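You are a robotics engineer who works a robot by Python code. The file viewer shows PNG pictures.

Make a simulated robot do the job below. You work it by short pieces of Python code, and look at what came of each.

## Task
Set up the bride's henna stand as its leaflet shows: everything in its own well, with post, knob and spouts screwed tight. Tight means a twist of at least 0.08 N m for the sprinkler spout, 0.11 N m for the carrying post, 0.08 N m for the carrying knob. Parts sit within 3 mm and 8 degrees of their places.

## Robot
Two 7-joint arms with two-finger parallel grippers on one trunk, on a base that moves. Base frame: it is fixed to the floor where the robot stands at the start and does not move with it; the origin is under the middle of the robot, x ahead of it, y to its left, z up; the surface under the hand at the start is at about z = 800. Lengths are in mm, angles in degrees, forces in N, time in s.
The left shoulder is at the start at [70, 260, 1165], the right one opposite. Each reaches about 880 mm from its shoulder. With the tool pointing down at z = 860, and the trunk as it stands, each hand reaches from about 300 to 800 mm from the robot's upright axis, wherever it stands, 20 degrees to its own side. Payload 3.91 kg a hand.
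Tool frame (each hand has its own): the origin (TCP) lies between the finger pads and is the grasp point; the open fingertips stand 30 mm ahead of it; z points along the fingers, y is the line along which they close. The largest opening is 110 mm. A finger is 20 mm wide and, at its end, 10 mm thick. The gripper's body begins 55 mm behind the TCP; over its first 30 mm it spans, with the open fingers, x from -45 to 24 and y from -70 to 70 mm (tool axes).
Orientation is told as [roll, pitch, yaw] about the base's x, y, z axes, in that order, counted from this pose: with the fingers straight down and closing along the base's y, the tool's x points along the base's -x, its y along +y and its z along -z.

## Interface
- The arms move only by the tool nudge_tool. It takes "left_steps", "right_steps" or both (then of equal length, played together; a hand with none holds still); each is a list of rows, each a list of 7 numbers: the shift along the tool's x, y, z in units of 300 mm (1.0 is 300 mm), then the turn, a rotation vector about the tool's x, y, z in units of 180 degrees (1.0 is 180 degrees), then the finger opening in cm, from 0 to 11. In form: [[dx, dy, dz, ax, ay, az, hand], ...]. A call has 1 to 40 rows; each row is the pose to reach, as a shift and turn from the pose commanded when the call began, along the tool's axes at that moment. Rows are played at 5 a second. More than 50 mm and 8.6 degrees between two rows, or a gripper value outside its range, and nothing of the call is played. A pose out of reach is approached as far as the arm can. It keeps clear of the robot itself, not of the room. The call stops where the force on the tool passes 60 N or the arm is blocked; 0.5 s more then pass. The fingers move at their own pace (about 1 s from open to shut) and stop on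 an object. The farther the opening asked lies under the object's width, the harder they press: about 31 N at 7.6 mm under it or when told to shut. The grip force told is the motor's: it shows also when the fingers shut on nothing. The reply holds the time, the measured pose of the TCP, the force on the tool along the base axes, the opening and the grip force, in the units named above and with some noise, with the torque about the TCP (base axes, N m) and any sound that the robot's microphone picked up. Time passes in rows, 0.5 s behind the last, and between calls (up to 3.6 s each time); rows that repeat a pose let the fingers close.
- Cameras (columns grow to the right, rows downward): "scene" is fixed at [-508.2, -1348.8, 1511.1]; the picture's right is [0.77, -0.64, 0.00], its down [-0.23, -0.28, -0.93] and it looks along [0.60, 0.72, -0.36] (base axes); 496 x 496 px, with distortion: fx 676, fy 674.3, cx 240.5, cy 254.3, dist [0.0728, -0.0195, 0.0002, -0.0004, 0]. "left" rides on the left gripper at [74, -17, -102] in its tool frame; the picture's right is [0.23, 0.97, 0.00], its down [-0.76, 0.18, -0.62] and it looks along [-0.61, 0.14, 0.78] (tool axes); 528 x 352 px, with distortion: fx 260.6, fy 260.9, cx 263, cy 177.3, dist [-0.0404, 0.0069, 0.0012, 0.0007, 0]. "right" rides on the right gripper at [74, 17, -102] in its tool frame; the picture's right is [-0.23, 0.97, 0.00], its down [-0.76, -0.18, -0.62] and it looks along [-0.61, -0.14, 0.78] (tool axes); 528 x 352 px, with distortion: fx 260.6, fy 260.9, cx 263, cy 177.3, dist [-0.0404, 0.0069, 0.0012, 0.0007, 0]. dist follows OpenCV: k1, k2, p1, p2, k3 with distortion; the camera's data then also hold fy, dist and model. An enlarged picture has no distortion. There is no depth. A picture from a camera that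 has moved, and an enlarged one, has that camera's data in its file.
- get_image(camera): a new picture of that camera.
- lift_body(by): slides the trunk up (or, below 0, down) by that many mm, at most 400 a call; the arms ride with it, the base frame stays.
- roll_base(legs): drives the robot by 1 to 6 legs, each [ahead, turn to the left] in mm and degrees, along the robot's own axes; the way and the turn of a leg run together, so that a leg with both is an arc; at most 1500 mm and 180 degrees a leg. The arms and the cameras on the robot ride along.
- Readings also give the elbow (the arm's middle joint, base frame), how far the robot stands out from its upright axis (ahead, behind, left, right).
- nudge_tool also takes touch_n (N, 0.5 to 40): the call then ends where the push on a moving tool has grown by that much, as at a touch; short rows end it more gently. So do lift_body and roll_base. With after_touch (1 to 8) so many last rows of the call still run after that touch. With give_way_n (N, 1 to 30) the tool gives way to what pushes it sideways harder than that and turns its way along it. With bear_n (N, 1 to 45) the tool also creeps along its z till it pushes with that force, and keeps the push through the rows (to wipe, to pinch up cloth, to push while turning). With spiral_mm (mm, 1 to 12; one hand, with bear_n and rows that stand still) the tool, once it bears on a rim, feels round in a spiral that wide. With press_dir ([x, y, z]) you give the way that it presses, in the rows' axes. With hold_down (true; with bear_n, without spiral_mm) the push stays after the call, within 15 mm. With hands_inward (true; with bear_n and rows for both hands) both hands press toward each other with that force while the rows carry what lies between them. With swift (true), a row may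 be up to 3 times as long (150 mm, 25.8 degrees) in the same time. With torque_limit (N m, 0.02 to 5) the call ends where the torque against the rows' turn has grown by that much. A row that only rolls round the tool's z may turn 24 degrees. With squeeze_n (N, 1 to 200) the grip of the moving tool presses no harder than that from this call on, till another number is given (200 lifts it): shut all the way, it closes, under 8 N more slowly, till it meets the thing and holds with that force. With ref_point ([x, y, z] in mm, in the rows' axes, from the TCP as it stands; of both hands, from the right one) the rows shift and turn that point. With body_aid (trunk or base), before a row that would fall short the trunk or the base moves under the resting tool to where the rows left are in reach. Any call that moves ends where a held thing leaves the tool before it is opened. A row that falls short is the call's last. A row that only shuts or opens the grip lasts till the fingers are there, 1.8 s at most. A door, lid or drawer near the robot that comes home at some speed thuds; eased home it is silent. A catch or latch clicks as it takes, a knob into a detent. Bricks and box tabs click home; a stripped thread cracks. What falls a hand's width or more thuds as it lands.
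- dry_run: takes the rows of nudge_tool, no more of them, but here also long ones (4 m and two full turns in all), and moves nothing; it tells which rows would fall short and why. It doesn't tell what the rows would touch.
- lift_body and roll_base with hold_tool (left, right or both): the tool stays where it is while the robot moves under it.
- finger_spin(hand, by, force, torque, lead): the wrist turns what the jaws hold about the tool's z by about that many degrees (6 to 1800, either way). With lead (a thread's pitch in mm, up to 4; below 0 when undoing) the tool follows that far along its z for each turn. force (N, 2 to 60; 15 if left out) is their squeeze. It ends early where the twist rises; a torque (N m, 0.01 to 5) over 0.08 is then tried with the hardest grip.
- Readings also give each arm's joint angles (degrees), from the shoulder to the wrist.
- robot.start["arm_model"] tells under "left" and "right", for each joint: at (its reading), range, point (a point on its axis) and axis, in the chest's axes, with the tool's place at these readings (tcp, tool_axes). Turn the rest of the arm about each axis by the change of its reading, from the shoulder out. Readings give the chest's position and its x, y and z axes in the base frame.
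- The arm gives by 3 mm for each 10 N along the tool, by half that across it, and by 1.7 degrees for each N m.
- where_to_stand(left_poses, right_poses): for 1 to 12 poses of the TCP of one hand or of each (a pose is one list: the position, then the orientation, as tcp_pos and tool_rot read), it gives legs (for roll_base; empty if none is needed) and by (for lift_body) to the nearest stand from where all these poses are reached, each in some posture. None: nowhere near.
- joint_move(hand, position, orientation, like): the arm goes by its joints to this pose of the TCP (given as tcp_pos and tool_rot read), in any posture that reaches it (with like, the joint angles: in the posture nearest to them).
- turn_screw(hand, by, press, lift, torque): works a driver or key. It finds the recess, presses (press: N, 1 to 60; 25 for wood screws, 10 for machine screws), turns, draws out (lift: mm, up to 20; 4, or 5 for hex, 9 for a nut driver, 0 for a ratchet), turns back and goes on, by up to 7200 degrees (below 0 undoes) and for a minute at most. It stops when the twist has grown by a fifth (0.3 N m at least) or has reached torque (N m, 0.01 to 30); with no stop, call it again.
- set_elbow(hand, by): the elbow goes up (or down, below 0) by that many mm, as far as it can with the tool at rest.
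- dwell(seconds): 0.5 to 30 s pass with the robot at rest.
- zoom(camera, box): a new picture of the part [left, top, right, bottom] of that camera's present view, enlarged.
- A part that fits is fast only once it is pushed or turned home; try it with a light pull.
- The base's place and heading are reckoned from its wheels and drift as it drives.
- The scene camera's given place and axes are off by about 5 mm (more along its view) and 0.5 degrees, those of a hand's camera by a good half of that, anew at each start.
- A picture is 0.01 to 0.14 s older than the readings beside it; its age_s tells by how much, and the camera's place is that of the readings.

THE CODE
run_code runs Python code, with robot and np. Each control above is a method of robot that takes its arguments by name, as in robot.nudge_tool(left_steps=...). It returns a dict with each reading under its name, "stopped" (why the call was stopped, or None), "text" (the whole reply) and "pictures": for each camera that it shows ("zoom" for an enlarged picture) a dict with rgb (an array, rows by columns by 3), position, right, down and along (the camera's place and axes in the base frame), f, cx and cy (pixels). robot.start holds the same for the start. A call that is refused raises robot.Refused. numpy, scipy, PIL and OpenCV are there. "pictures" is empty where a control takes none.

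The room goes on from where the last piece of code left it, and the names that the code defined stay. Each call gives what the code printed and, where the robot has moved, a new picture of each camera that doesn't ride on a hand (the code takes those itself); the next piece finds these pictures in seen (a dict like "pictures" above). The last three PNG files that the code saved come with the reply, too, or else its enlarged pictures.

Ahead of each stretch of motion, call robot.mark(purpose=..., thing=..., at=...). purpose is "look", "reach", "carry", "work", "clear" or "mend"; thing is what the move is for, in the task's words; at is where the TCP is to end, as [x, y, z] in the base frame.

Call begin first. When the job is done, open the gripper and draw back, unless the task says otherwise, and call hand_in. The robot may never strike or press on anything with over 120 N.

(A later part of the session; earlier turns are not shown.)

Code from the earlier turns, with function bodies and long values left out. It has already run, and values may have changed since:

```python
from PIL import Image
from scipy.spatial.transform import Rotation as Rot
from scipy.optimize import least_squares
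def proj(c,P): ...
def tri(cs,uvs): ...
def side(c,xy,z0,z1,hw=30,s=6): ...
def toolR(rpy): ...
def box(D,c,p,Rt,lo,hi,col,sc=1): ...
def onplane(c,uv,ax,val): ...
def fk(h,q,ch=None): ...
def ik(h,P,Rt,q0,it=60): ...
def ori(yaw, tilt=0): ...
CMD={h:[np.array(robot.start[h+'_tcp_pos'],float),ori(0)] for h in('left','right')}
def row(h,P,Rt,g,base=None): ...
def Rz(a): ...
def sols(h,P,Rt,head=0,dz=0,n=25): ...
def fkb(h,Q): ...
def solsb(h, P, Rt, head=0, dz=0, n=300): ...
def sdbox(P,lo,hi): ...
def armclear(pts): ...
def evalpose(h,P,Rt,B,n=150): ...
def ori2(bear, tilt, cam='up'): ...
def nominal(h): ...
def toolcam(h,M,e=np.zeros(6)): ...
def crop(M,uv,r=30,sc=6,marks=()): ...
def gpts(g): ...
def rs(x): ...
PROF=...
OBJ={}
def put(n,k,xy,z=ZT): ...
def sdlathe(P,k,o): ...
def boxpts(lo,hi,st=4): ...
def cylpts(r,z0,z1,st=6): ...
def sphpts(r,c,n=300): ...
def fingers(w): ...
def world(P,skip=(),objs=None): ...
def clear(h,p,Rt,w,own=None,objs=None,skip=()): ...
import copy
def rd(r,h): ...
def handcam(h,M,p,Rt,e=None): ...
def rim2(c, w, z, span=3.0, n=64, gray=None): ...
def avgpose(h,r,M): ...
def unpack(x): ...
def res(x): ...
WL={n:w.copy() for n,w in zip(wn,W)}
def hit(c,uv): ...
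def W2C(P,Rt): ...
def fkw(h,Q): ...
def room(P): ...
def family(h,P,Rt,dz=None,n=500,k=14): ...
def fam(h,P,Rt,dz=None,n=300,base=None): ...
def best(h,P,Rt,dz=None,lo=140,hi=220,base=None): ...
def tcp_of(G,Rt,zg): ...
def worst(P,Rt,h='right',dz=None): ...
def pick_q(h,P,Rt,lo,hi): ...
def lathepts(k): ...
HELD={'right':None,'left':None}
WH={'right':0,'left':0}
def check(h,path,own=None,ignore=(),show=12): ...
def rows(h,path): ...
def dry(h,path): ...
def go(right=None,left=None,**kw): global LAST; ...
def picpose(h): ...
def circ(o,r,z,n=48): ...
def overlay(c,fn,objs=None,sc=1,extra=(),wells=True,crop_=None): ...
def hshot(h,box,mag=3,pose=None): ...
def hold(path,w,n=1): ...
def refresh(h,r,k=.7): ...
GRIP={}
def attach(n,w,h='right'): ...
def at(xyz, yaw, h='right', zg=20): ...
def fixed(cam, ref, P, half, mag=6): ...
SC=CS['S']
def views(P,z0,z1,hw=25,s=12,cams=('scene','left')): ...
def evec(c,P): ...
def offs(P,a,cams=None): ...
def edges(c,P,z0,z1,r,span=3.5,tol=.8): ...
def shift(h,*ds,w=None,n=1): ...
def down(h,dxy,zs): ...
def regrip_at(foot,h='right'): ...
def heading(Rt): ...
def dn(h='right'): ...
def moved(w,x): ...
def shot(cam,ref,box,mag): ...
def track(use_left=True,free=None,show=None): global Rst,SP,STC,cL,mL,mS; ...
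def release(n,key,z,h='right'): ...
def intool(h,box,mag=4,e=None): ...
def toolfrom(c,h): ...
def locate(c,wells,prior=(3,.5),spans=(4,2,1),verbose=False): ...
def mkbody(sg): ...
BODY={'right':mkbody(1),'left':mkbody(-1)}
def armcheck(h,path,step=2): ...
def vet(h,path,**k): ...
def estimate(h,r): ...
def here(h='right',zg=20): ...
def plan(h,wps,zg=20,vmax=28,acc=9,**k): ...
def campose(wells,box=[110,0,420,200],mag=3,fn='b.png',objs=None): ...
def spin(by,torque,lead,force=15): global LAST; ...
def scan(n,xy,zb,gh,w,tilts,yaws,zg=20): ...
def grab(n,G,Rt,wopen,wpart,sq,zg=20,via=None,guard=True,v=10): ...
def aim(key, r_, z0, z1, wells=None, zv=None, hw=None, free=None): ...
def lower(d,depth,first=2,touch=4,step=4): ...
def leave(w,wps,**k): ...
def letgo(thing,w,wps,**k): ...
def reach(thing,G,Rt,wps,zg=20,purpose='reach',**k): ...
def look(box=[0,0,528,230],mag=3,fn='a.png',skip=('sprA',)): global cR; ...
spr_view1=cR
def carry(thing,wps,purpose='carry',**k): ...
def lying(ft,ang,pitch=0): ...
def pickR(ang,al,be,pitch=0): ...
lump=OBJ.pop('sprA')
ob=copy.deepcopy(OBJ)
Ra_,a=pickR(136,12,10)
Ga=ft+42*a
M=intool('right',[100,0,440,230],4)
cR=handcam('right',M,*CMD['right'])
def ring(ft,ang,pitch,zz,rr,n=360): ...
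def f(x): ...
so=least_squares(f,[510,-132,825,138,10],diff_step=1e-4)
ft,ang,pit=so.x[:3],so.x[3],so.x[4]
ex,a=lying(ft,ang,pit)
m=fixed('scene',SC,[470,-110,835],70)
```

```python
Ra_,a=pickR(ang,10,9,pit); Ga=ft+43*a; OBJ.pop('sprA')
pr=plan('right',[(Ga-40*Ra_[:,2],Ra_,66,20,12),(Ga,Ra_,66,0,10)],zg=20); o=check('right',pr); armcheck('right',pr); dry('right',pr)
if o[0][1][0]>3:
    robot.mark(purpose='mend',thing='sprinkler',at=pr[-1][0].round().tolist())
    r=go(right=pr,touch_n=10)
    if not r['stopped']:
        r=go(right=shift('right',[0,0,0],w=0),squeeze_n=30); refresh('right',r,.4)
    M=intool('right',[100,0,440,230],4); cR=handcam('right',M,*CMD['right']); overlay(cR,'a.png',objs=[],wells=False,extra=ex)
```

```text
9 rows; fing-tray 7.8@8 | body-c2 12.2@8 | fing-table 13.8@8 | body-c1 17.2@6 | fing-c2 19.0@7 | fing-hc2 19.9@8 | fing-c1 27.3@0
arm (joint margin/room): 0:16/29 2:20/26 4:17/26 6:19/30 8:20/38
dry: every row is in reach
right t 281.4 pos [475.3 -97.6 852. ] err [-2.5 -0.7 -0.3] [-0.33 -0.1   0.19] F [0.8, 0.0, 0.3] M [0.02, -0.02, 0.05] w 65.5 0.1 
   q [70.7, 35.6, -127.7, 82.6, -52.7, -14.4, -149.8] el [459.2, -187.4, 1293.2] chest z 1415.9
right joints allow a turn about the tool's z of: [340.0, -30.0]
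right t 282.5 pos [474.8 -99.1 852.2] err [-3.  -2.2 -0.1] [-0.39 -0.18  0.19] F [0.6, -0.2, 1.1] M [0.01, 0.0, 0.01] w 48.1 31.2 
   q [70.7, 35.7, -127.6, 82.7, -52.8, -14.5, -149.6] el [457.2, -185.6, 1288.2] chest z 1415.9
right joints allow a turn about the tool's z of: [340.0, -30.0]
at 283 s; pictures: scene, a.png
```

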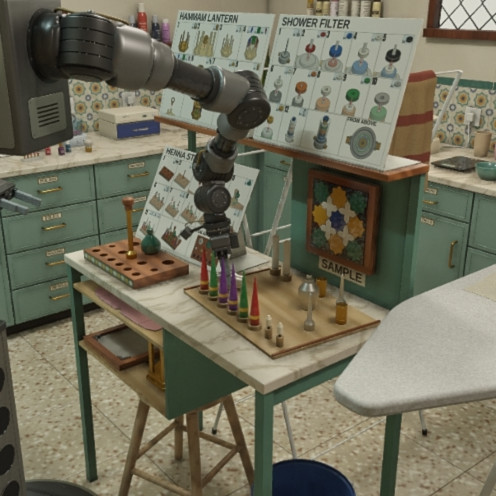

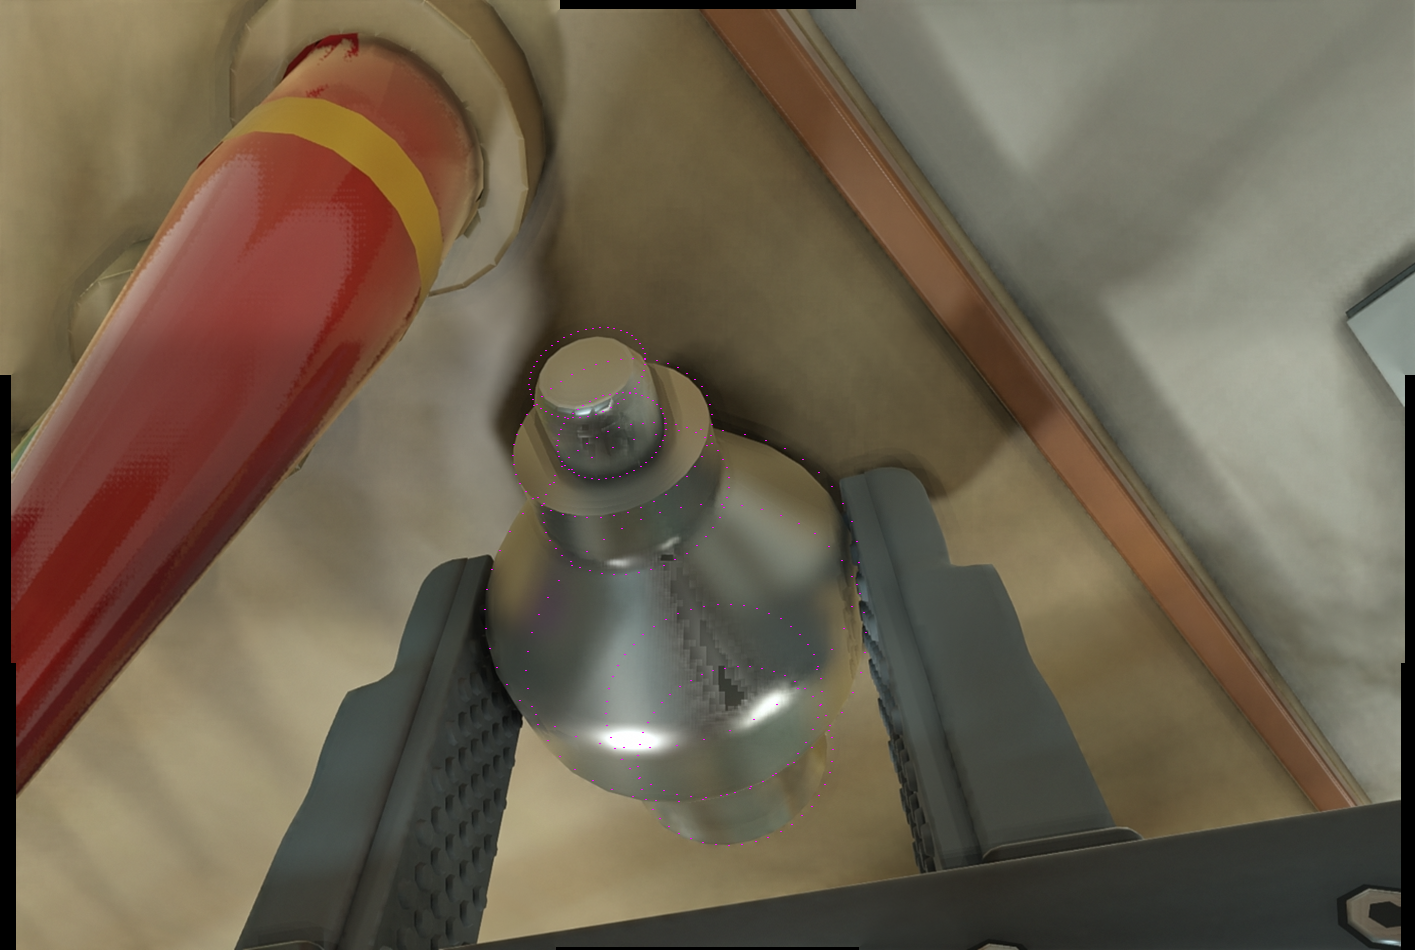

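```python
p,Rt=CMD['right']; b=Rt.T@(ft-p); ax=Rt.T@a; print(b,ax); b[1]=0
tl=np.degrees(np.arctan2(ax[0],-ax[2])); print('tilt when upright',tl)
OBJ['sprA']=['spr',np.array([0,0,0.])]; Ru=ori(240,tl)
GRIP['right']=dict(b=b,ax=Ru.T@np.array([0,0,1.]),R=Ru); HELD['right']=('sprA',lathepts('spr')@Ru+b); WH['right']=49
ws=WL['sR']; Gend,_=at([ws[0],ws[1],835],240)
def slerp(A,Bm,f): return Rot.from_rotvec(Rot.from_matrix(Bm@A.T).as_rotvec()*f).as_matrix()@A
pr=plan('right',[(here()+[4,14,62],Rt,0,25,14),([458,-5,950],slerp(Rt,Ru,.35),0,45),(Gend+[3,-8,50],Ru,0,22),(Gend+[0,0,12],Ru,0,8,14),(Gend,Ru,0,0,8)],vmax=30)
vet('right',pr)
```

```text
[-39.84   0.48  37.08] [ 0.92  0.   -0.4 ]
tilt when upright 66.53243677593764
39 rows; load-stand 6.1@38 | load-tray 6.5@0 | load-table 12.5@0 | body-c2 13.9@0 | load-c1 15.1@0 | fing-tray 16.0@0 | body-c1 17.3@0 | fing-c1 20.3@9 | fing-table 22.0@0 | load-hc1 25.7@0 | fing-c2 26.4@0 | fing-hc2 27.5@0
arm (joint margin/room): 0:18/32 2:13/23 4:19/26 6:22/27 8:23/24 10:27/29 12:29/37 14:36/42 16:39/44 18:37/51 20:37/67 22:36/91 24:36/94 26:36/95 28:38/98 30:41/95 32:42/96 34:42/98 36:42/105 38:42/109
dry: every row is in reach
at 283 s; pictures: scene
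```

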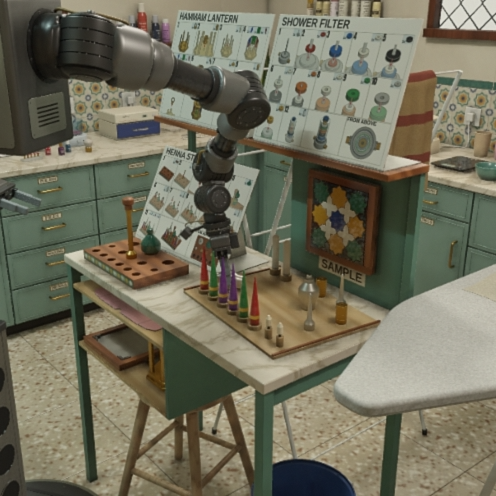

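```python
robot.mark(purpose='mend',thing='sprinkler',at=pr[-1][0].round().tolist())
r=go(right=pr); refresh('right',r,.5)
d=aim('sR',17,838,850,zv=(815,925),hw=32,free=['f0','f1','f2','f3','f4','f5','cL','kL','kR','sL'])
im,cs=views(WL['sR'],815,930,32,8); Image.fromarray(im).save('c.png')
print('neck',edges(cs[0],WL['sR'],905,911,11),'foot',edges(cs[0],WL['sR'],838,850,17))
c2,pa,Ra=campose(['sL','kL','kR','sR'],box=[30,0,500,215])
```

```text
right t 290.7 pos [418.1  80.9 885.5] err [-0.3 -0.5 -0.8] [-0.11 -0.12  0.03] F [0.2, -0.9, -1.0] M [-0.01, 0.01, -0.02] w 48.1 30.9 
   q [29.8, 41.8, -100.8, 89.8, 43.1, -16.3, -127.4] el [345.7, -292.4, 1151.4] chest z 1416.8
right joints allow a turn about the tool's z of: [360.0, -50.0]
stand [ 0.73 -0.8  -0.15] left cam [-0.04 -0.1   0.03  0.02  0.    0.02] med 0.26
edges [(3.45, 16.2), (0.55, 17.3)] offset xy [ 1.84 -3.52]
neck (np.float64(-0.45), np.float64(10.9)) foot (np.float64(3.45), np.float64(16.2))
by camera: tcp [418.06  81.79 883.55] minus cmd [-0.22 -0.04 -1.92] [0.4  0.18 0.16]
   foot [427.03  97.79 832.31] lean [ 0.07 -0.3 ]
at 291 s; pictures: scene, a.png, c.png, b.png
```

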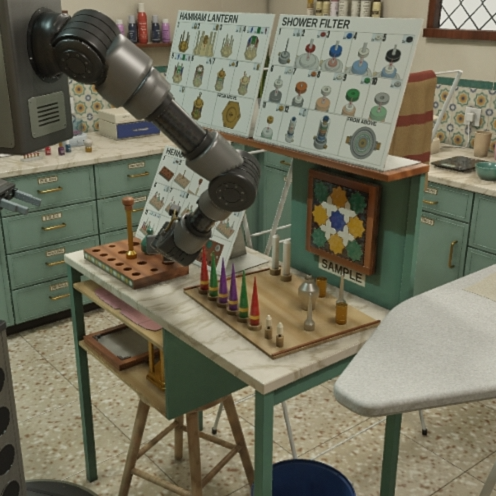

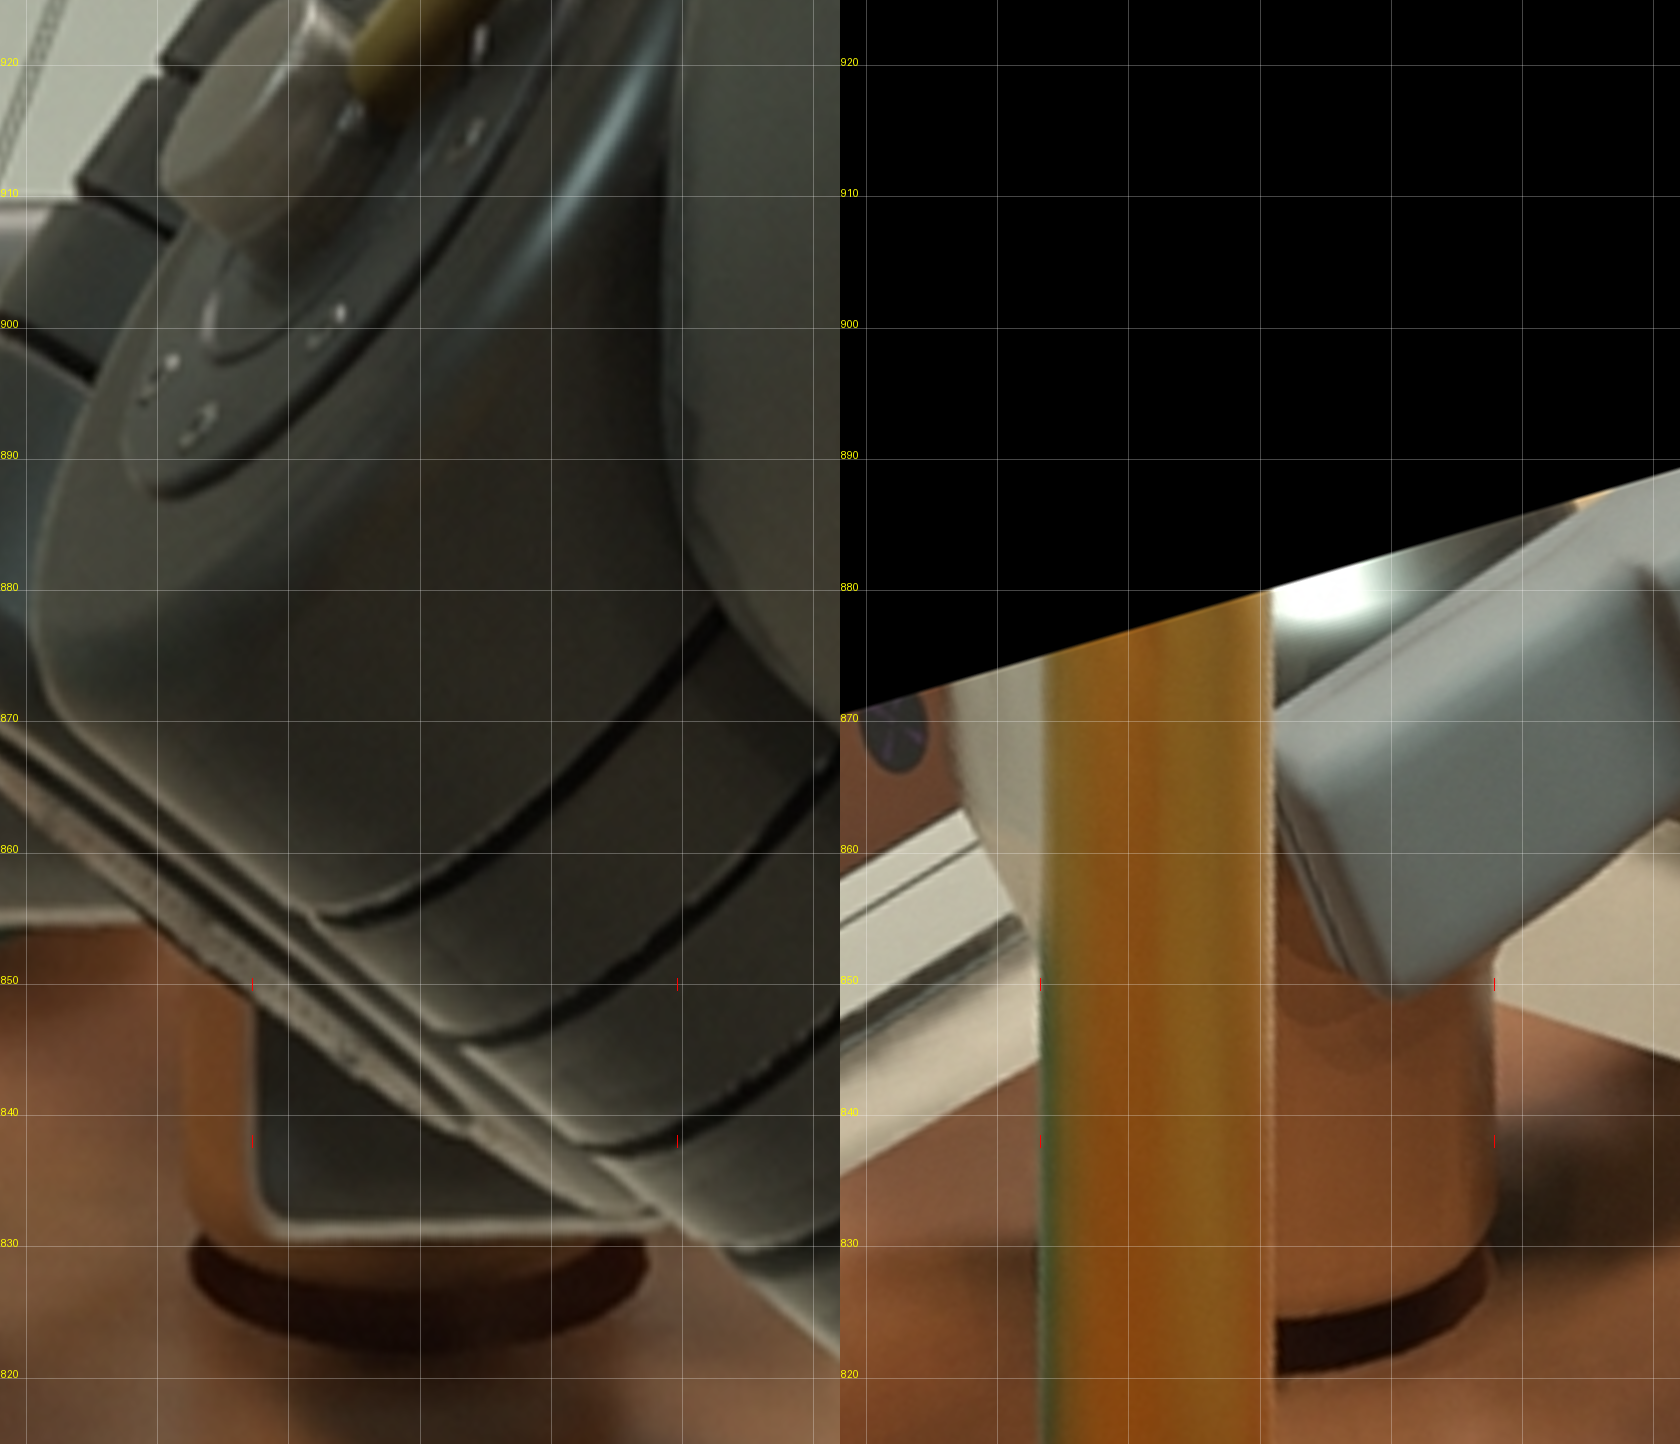

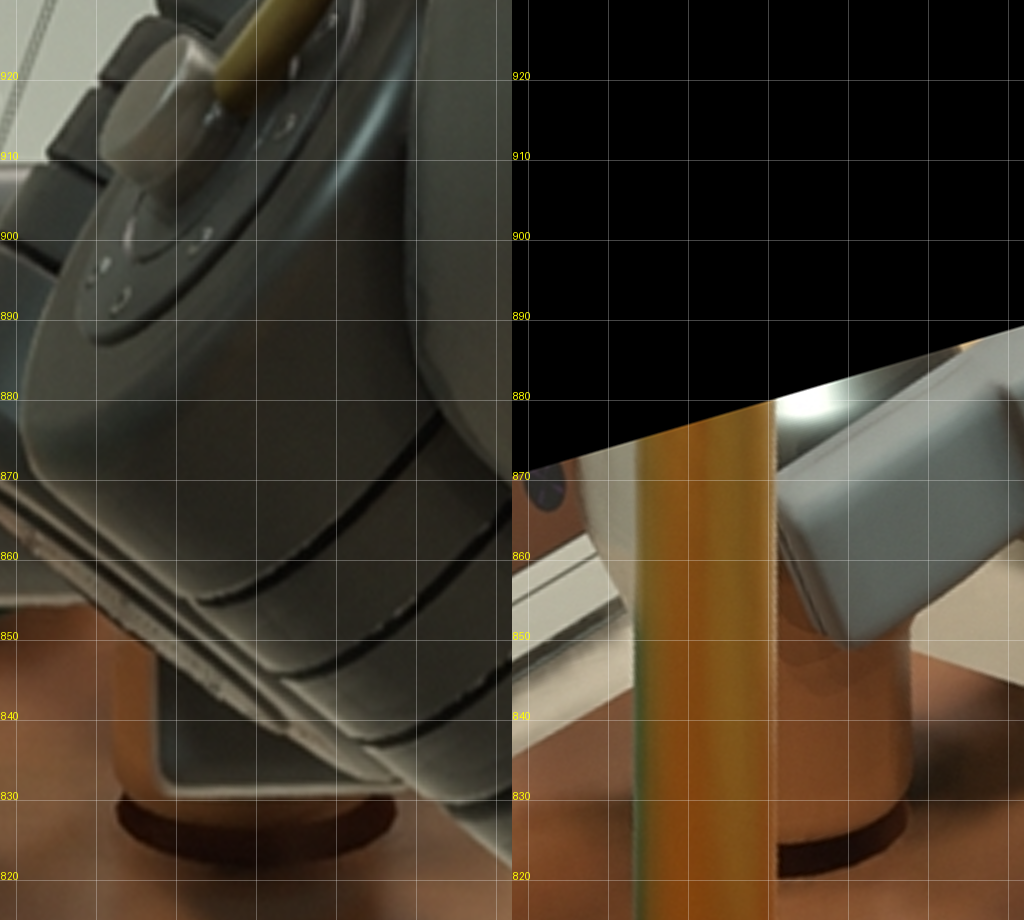

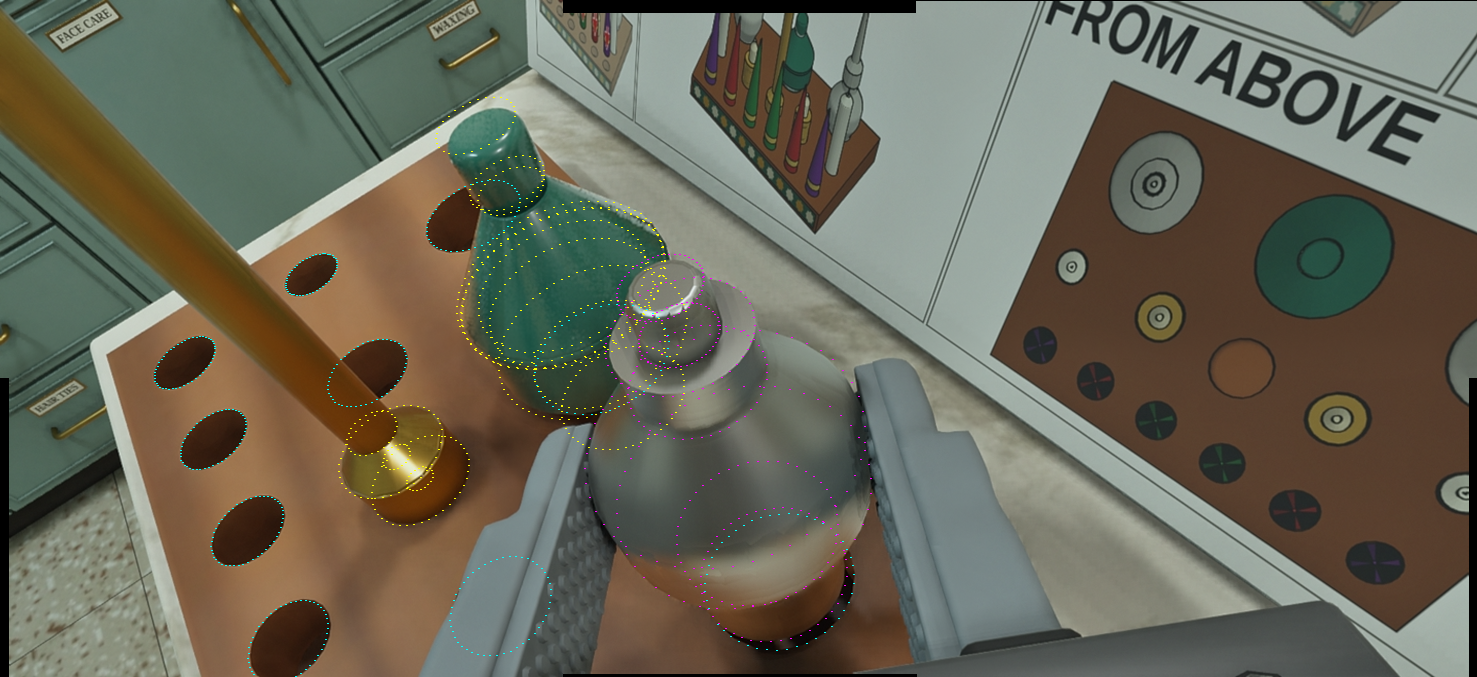

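```python
c2,pa,Ra=campose(['kR','cL','f5','f4','f3','f2'],box=[30,0,500,215]); print(WL['sR'])
CMD['right'][0]=pa.copy()
robot.mark(purpose='carry',thing='sprinkler',at=(pa+[0,0,-23]).round().tolist())
r=lower(np.array([-.6,0]),23)
im,cs=views(WL['sR'],815,880,32,10); Image.fromarray(im).save('a.png')
c2,pa,Ra=campose(['kR','cL','f5','f4','f3','f2'],box=[30,0,500,215])
```

```text
by camera: tcp [417.01  81.33 884.61] minus cmd [-1.27 -0.5  -0.86] [ 0.2  -0.06 -0.06]
   foot [426.26  97.12 833.36] lean [-0.17 -0.1 ]
[427.52  97.16  17.49]
right t 293.1 pos [419.1  79.7 862.7] err [ 1.5 -1.6  4.1] [ 0.15 -0.15 -0.13] F [0.6, 0.3, 0.5] M [0.09, -0.03, 0.05] w 48.1 31.0 
   q [28.3, 39.6, -100.4, 84.1, 43.2, -13.3, -125.6] el [336.0, -283.3, 1137.3] chest z 1416.8
right joints allow a turn about the tool's z of: [360.0, -60.0]
stopped in row 9 (right hand): the force on the tool changed by as much as was asked; the commanded pose now lies on the row's line, as far along as the tool got
went down about 21.2 of 23
by camera: tcp [418.63  80.48 863.16] minus cmd [ 1.02 -0.86 -0.24] [ 0.27 -0.12  0.01]
   foot [427.91  96.33 811.93] lean [-0.23 -0.16]
at 293 s; pictures: scene, a.png, b.png
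```

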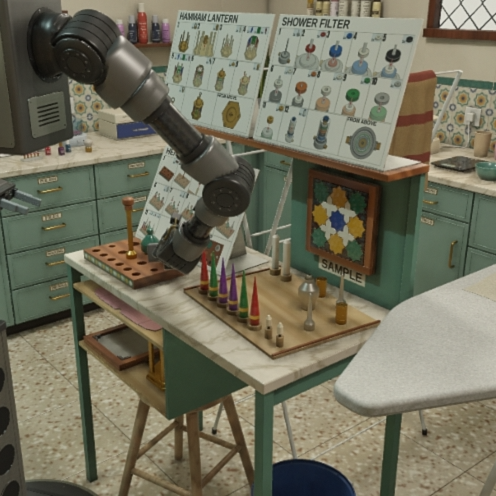

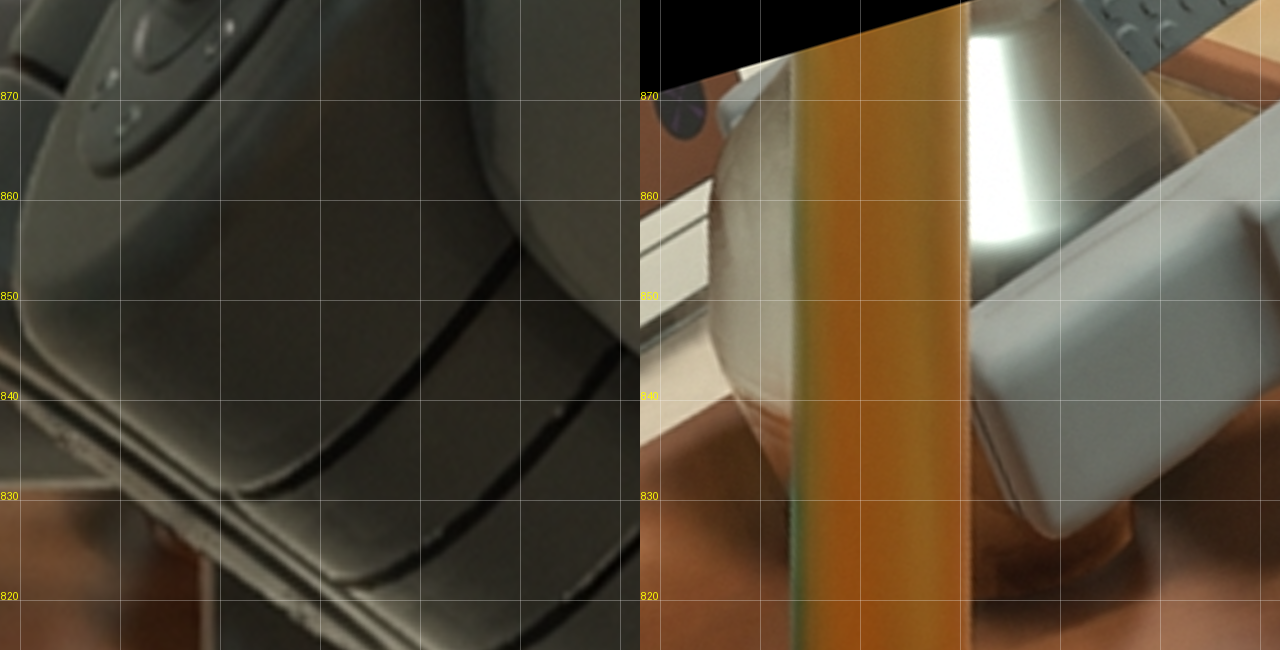

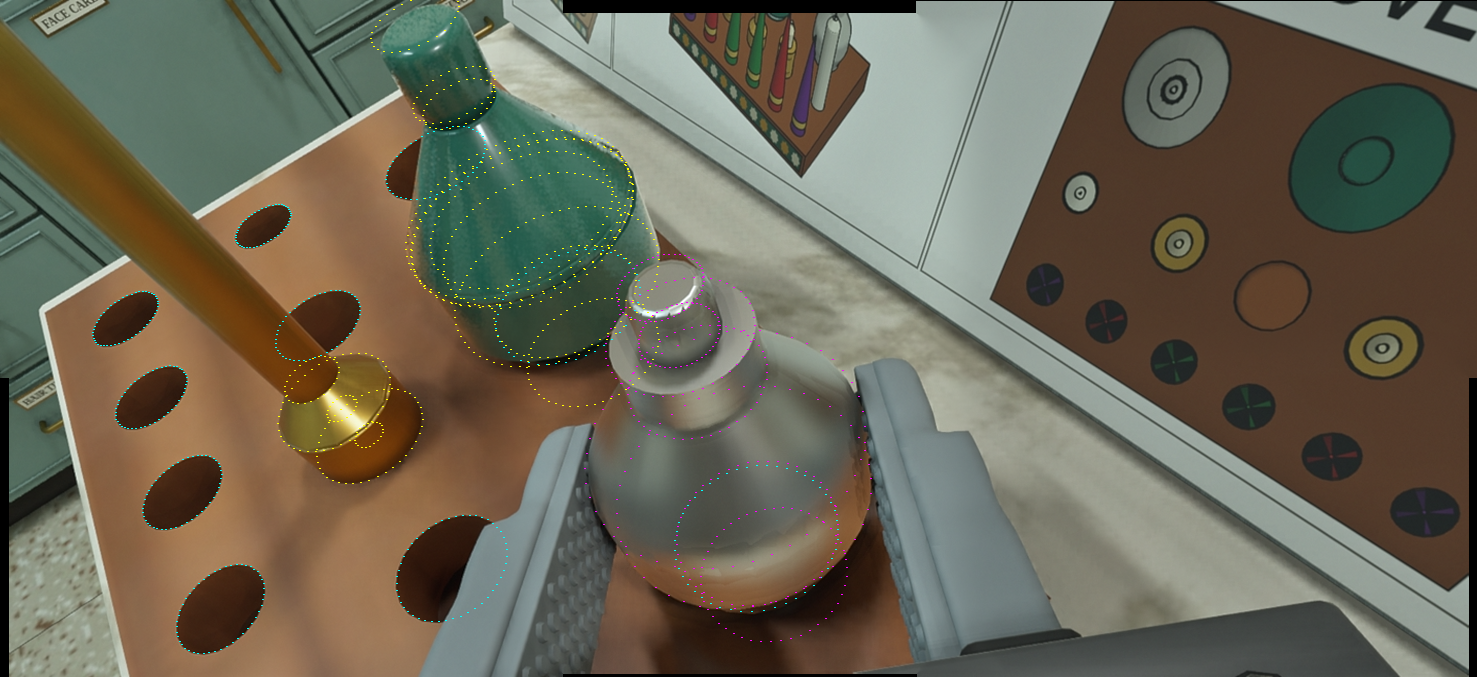

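```python
CMD['right'][0]=pa.copy(); release('sprA','sR',811)
Rt=CMD['right'][1]; letgo('sprinkler',66,[(here()-22*Rt[:,2]+[0,0,22],Rt,66,15,16),(here()-30*Rt[:,2]+[0,0,62],Rt,66,0,20)])
scan('sprB',WL['sL'],811,44,66,[15,22],range(135,331,15))
for y in (200,225,250,300): print(y,worst(tcp_of((429,281,880),ori(y,20),20),ori(y,20),dz=252))
print(worst(tcp_of((553,-315,851),ori(180,20),20),ori(180,20),dz=252))
```

```text
8 rows; fing-sprA 7.8@0 | fing-stand 13.0@0
right t 295.3 pos [405.7  55.7 937.1] err [ 0.9 -1.  -0. ] [ 0.08 -0.06  0.06] F [-0.2, 0.2, 0.1] M [0.02, 0.0, -0.03] w 66.3 0.1 
   q [29.8, 49.2, -100.3, 103.9, 44.2, -20.4, -133.4] el [356.3, -332.2, 1180.8] chest z 1416.8
right joints allow a turn about the tool's z of: [320.0, -40.0]
sprB [135, 150, 165, 180, 195, 210, 225, 240, 255, 270, 285, 300, 315, 330]
  t 15 pick  26k2 31k2 32sprB 32sprB 32sprB 28sp2 26sp2 25sp2 21sp2 23sp2 26k2 19sp2 20sp2 20sp2
       place 30bowl 22bowl 19bowl 21lid 19lid 20lid 18knob 17knob 20knob 24lid 20knob 24lid 25lid 21lid
  t 22 pick  25k2 30k2 33sprB 33sprB 33sprB 28sp2 26sp2 25sp2 20sp2 17sp2 20sp2 10sp2 10sp2 8frame
       place 29bowl 22bowl 19bowl 21lid 12post 10knob 2knob -0knob 5knob 14lid 11lid 17lid 16lid 18lid
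200 30:12/181 50:19/170 70:24/148 90:25/136 110:25/135 130:25/137 150:24/159 170:20/188 190:2/188
225 30:9/158 50:24/148 70:30/133 90:31/123 110:31/121 130:30/123 150:26/142 170:21/172 190:7/172
250 30:5/132 50:28/121 70:33/109 90:34/100 110:32/98 130:30/98 150:27/110 170:19/136 190:10/148
300 30:9/83 50:28/70 70:28/49 90:17/38 110:1/38 130:3/54 150:15/59 170:17/79 190:10/94
30:38/58 50:59/61 70:54/64 90:43/70 110:35/81 130:30/95 150:32/96 170:24/96 190:22/96
at 295 s; pictures: scene
```

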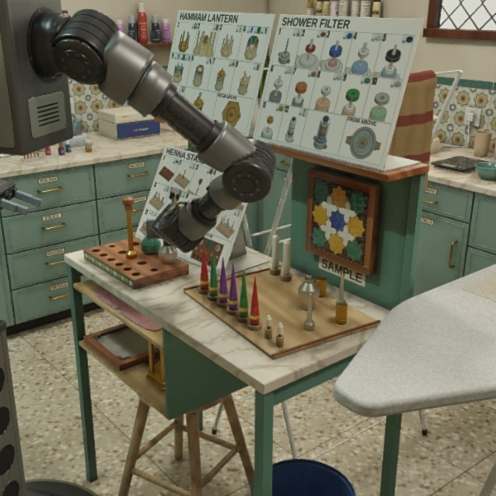

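```python
Rs=ori(182,17); Gs=OBJ['sprB'][1]+[0,0,45]
r=reach('sprinkler',Gs,Rs,[([450,0,975],ori(222,42),66,50),([500,-200,975],ori(188,19),66,60),(Gs-105*Rs[:,2],Rs,66,35),(Gs-50*Rs[:,2],Rs,66,0,16)],vmax=33)
if r: look(skip=())
```

```text
29 rows; fing-sprB 23.5@28 | body-shelf 24.7@21
arm (joint margin/room): 0:38/99 3:29/101 6:23/100 9:21/102 12:21/119 15:25/100 18:28/89 21:32/81 24:41/68 27:49/58 28:50/56
right t 301.6 pos [ 531.3 -313.2  916.3] err [-1.2  2.3 -2.6] [-0.1   0.2  -0.03] F [-0.1, 0.1, 0.0] M [0.01, -0.04, 0.02] w 66.3 0.2 
   q [49.7, 79.0, -98.6, 94.2, -28.8, -21.3, -51.4] el [360.4, -444.9, 1349.4] chest z 1416.5
right joints allow a turn about the tool's z of: [220.0, -120.0]
at 302 s; pictures: scene, a.png
```

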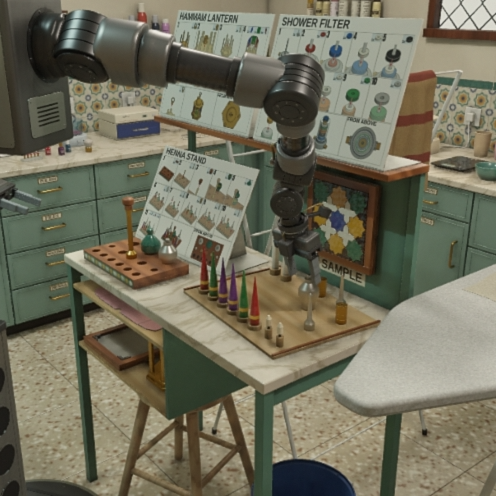

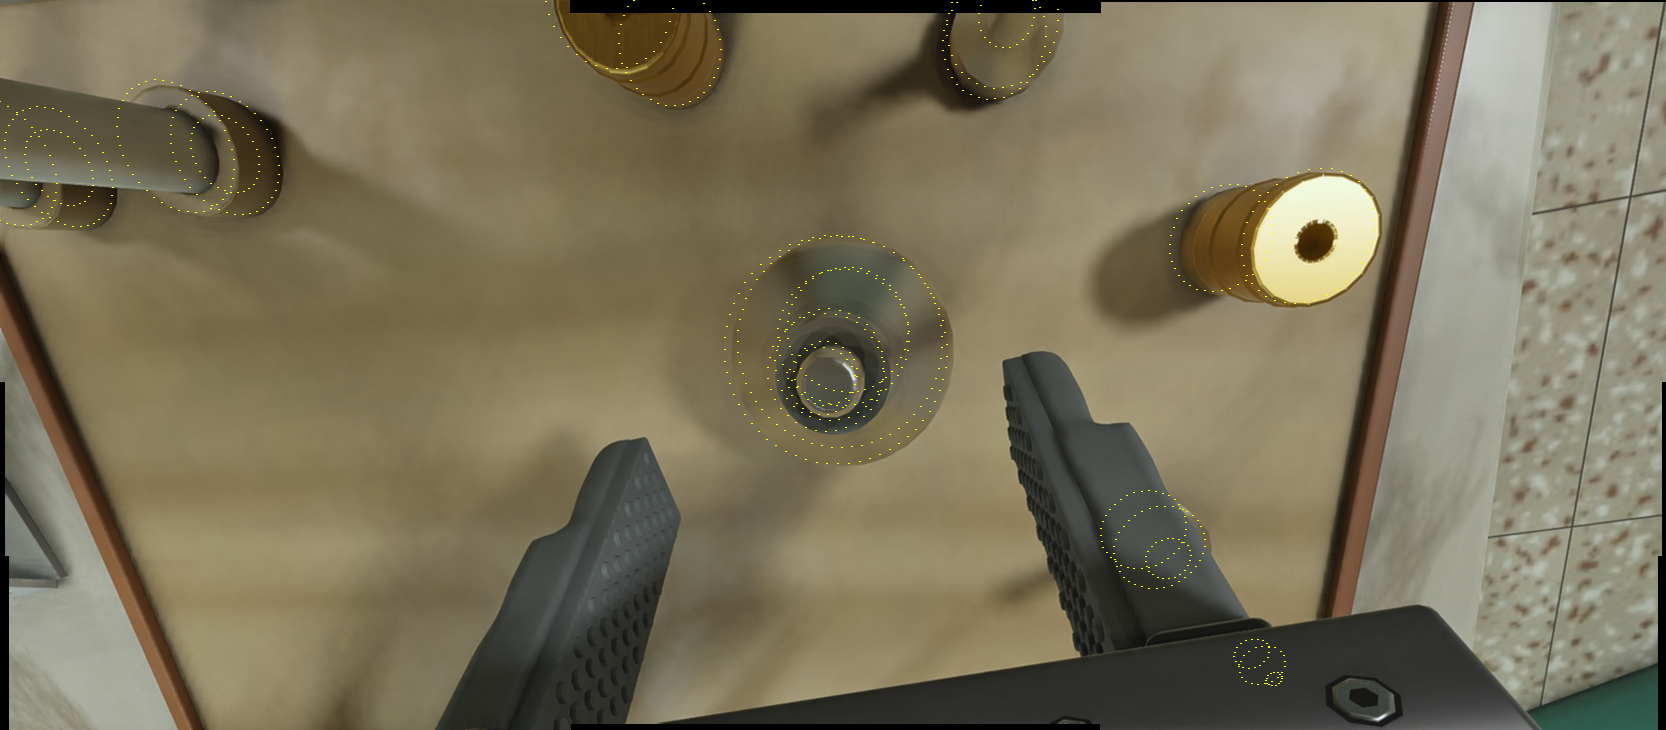

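```python
CMD['right'][0]=CMD['right'][0]+[0.2,.6,0]
r=grab('sprB',Gs,Rs,66,49,25)
o=OBJ['sprB'][1]; w_=WL['sL']
if HELD['right']:
    r=carry('sprinkler',[(*at(o+[-10,4,30],182),0,20,16),(*at([485,-170,905],186),0,70),(*at([460,40,945],190),0,70),(*at([443,255,945],190),0,40),(*at([w_[0]+2,w_[1]+2,885],190),0,25,20),(*at([w_[0],w_[1],835],190),0,0,12)],vmax=33)
    if r:
        d=aim('sL',17,838,850,zv=(815,900),hw=32,free=['f0','f1','f2','f3','f4','f5','cL','kL','kR','cR'])
        c2,pa,Ra=campose(['cL','kL','f5','f4'],box=[30,0,500,215]); print(WL['sL'])
```

```text
6 rows; fing-sprB 7.8@3
right t 304.1 pos [ 547.6 -315.2  870. ] err [ 0.5 -0.2 -1.1] [-0.1   0.2   0.07] F [-0.6, -0.1, 0.9] M [-0.02, 0.02, 0.0] w 66.3 0.1 
   q [48.2, 72.6, -102.7, 83.6, -22.9, -17.1, -52.5] el [376.7, -420.0, 1319.6] chest z 1416.5
right joints allow a turn about the tool's z of: [230.0, -130.0]
right t 305.3 pos [ 546.2 -315.6  870.4] err [-0.9 -0.6 -0.7] [ 0.29 -0.09  0.09] F [-0.2, 0.2, -0.3] M [0.03, 0.01, 0.03] w 48.6 23.4 
   q [47.9, 72.9, -102.6, 83.9, -22.2, -17.0, -52.6] el [375.6, -421.3, 1315.7] chest z 1416.4
right joints allow a turn about the tool's z of: [230.0, -130.0]
foot in tool [-13.29   0.    62.95]
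30 rows; load-stand 6.1@29 | load-tray 7.1@0 | body-knob 11.3@29 | load-table 13.1@0 | body-post 22.0@29 | fing-lid 29.9@29
arm (joint margin/room): 0:57/49 3:48/58 6:34/70 9:28/89 12:18/87 15:23/87 18:20/110 21:23/136 24:20/110 27:22/121 29:22/126
right t 311.7 pos [423.9 278.4 900.6] err [-0.1 -1.4  1.5] [ 0.06  0.16 -0.04] F [0.1, 0.0, -0.9] M [0.03, 0.03, -0.01] w 48.6 23.7 
   q [69.2, -5.4, -113.9, 50.0, -57.7, -19.4, -8.4] el [356.5, 63.4, 1276.5] chest z 1420.8
right joints allow a turn about the tool's z of: [320.0, -180.0]
stand [ 0.73 -0.8  -0.16] left cam [ 0.07  0.12 -0.08 -0.01  0.   -0.01] med 0.26
edges [(1.05, 16.4), (1.25, 16.95)] offset xy [ 0.23 -1.73]
by camera: tcp [424.1  278.49 901.43] minus cmd [-0.05 -1.27  1.45] [ 0.18 -0.69 -0.23]
   foot [430.43 279.79 837.42] lean [-0.61 -0.19]
[429.68 280.94  17.45]
at 312 s; pictures: scene, a.png, b.png
```

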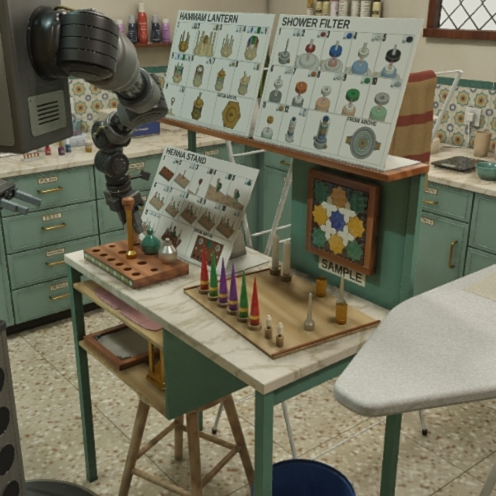

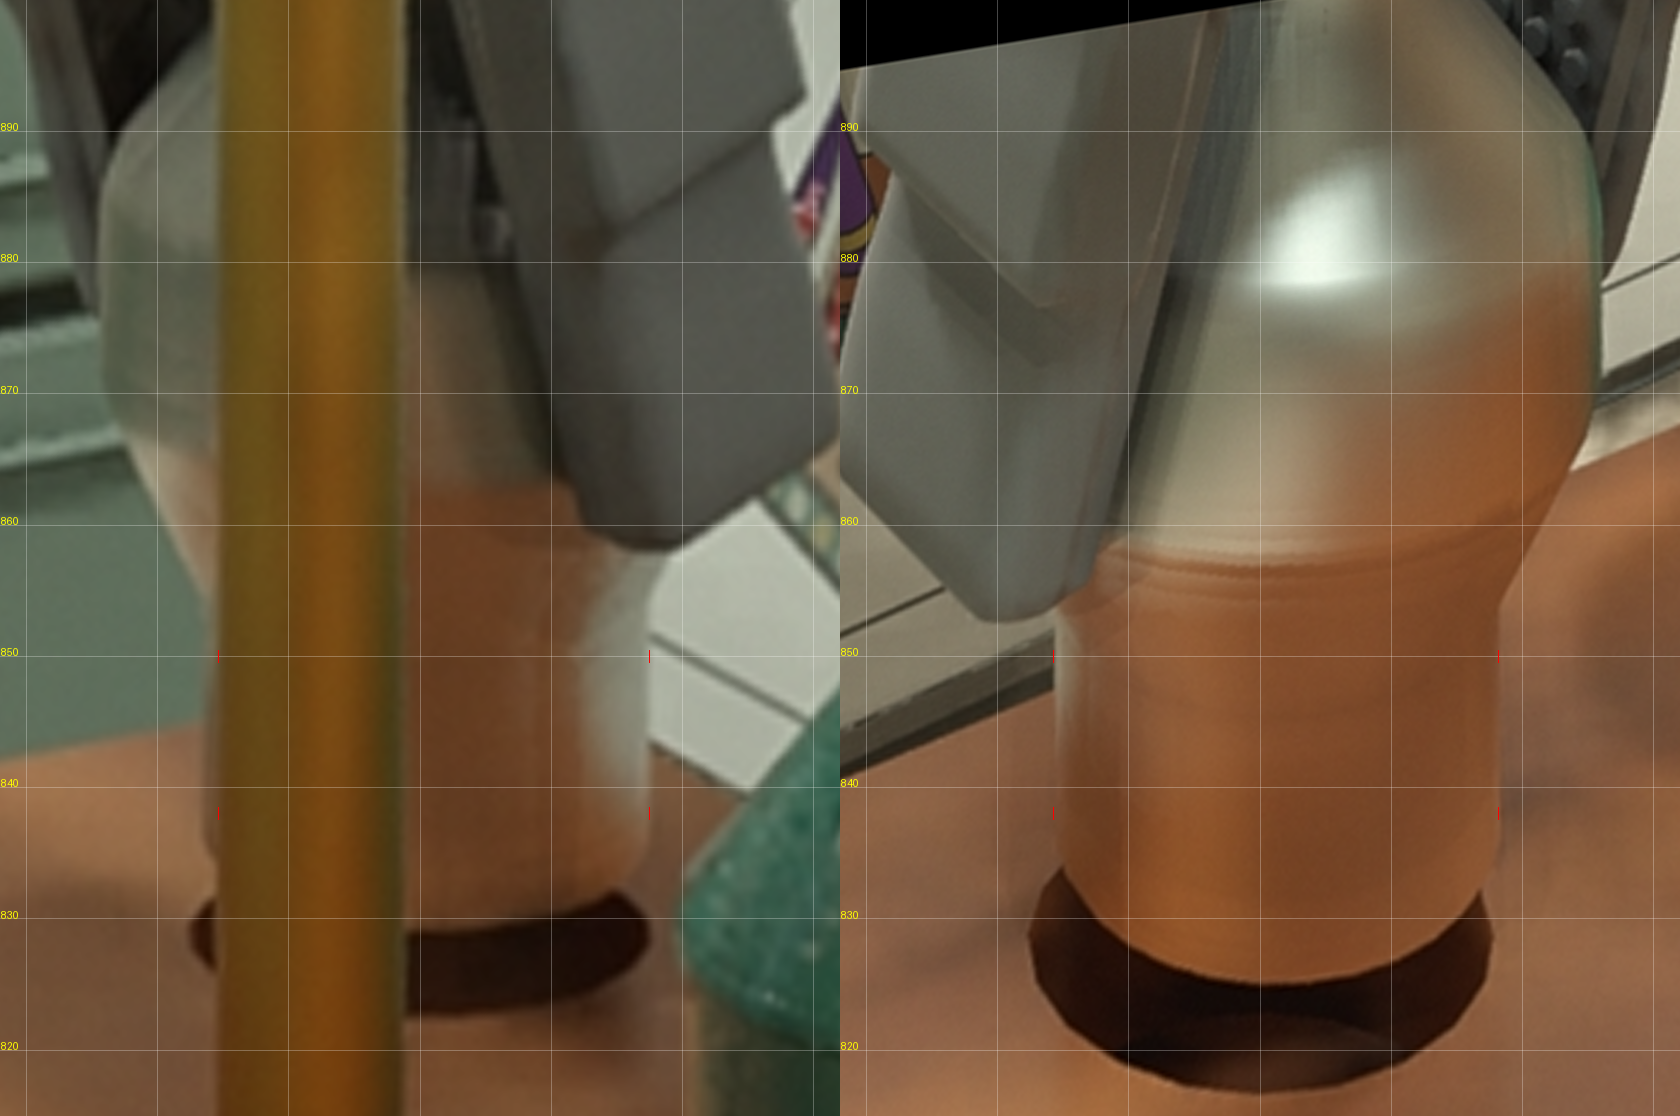

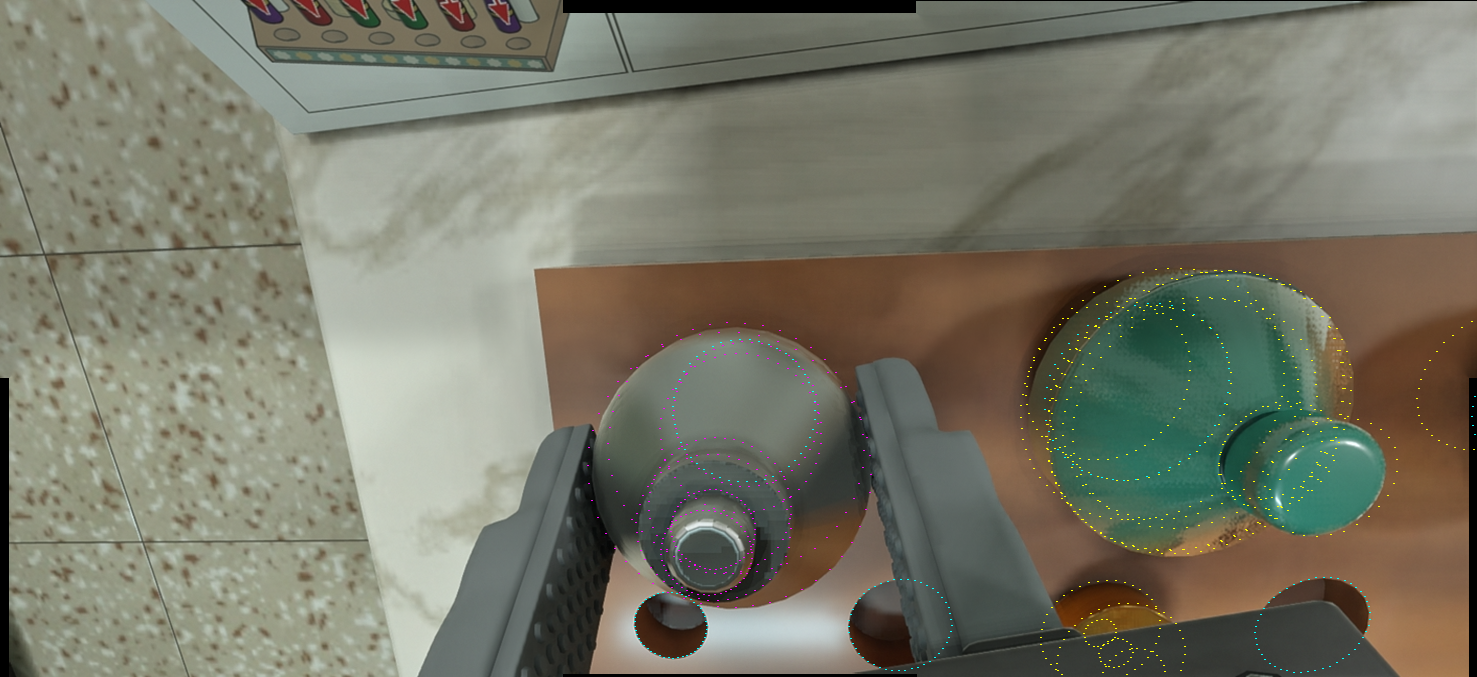

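```python
DRIFT=np.array([.7,-.55])
d=offs(WL['sL'],[.45,1.25]); print(d)
CMD['right'][0][:2]=WL['sL'][:2]+d-(CMD['right'][1]@GRIP['right']['b'])[:2]
robot.mark(purpose='carry',thing='sprinkler',at=(CMD['right'][0]+[0,0,-25]).round().tolist())
r=lower(d+DRIFT,25)
track(free=['f0','f1','f2','f3','f4','f5','cL','kL','kR','cR'])
im,cs=views(WL['sL'],815,905,32,9); Image.fromarray(im).save('a.png')
```

```text
[-0.26 -1.36]
right t 314.2 pos [424.  280.4 875.8] err [0.6 0.  3.8] [-0.06  0.15 -0.06] F [0.4, -1.0, -1.4] M [-0.07, -0.01, -0.03] w 48.6 23.1 
   q [66.2, -7.9, -115.3, 42.8, -54.7, -17.7, -11.9] el [339.5, 70.0, 1256.0] chest z 1420.7
right joints allow a turn about the tool's z of: [310.0, -180.0]
stopped in row 9 (right hand): the force on the tool changed by as much as was asked; the commanded pose now lies on the row's line, as far along as the tool got
went down about 23.9 of 25
stand [ 0.72 -0.8  -0.16] left cam [ 0.44  0.1  -0.22 -0.01  0.03  0.  ] med 0.26
at 314 s; pictures: scene, a.png
```

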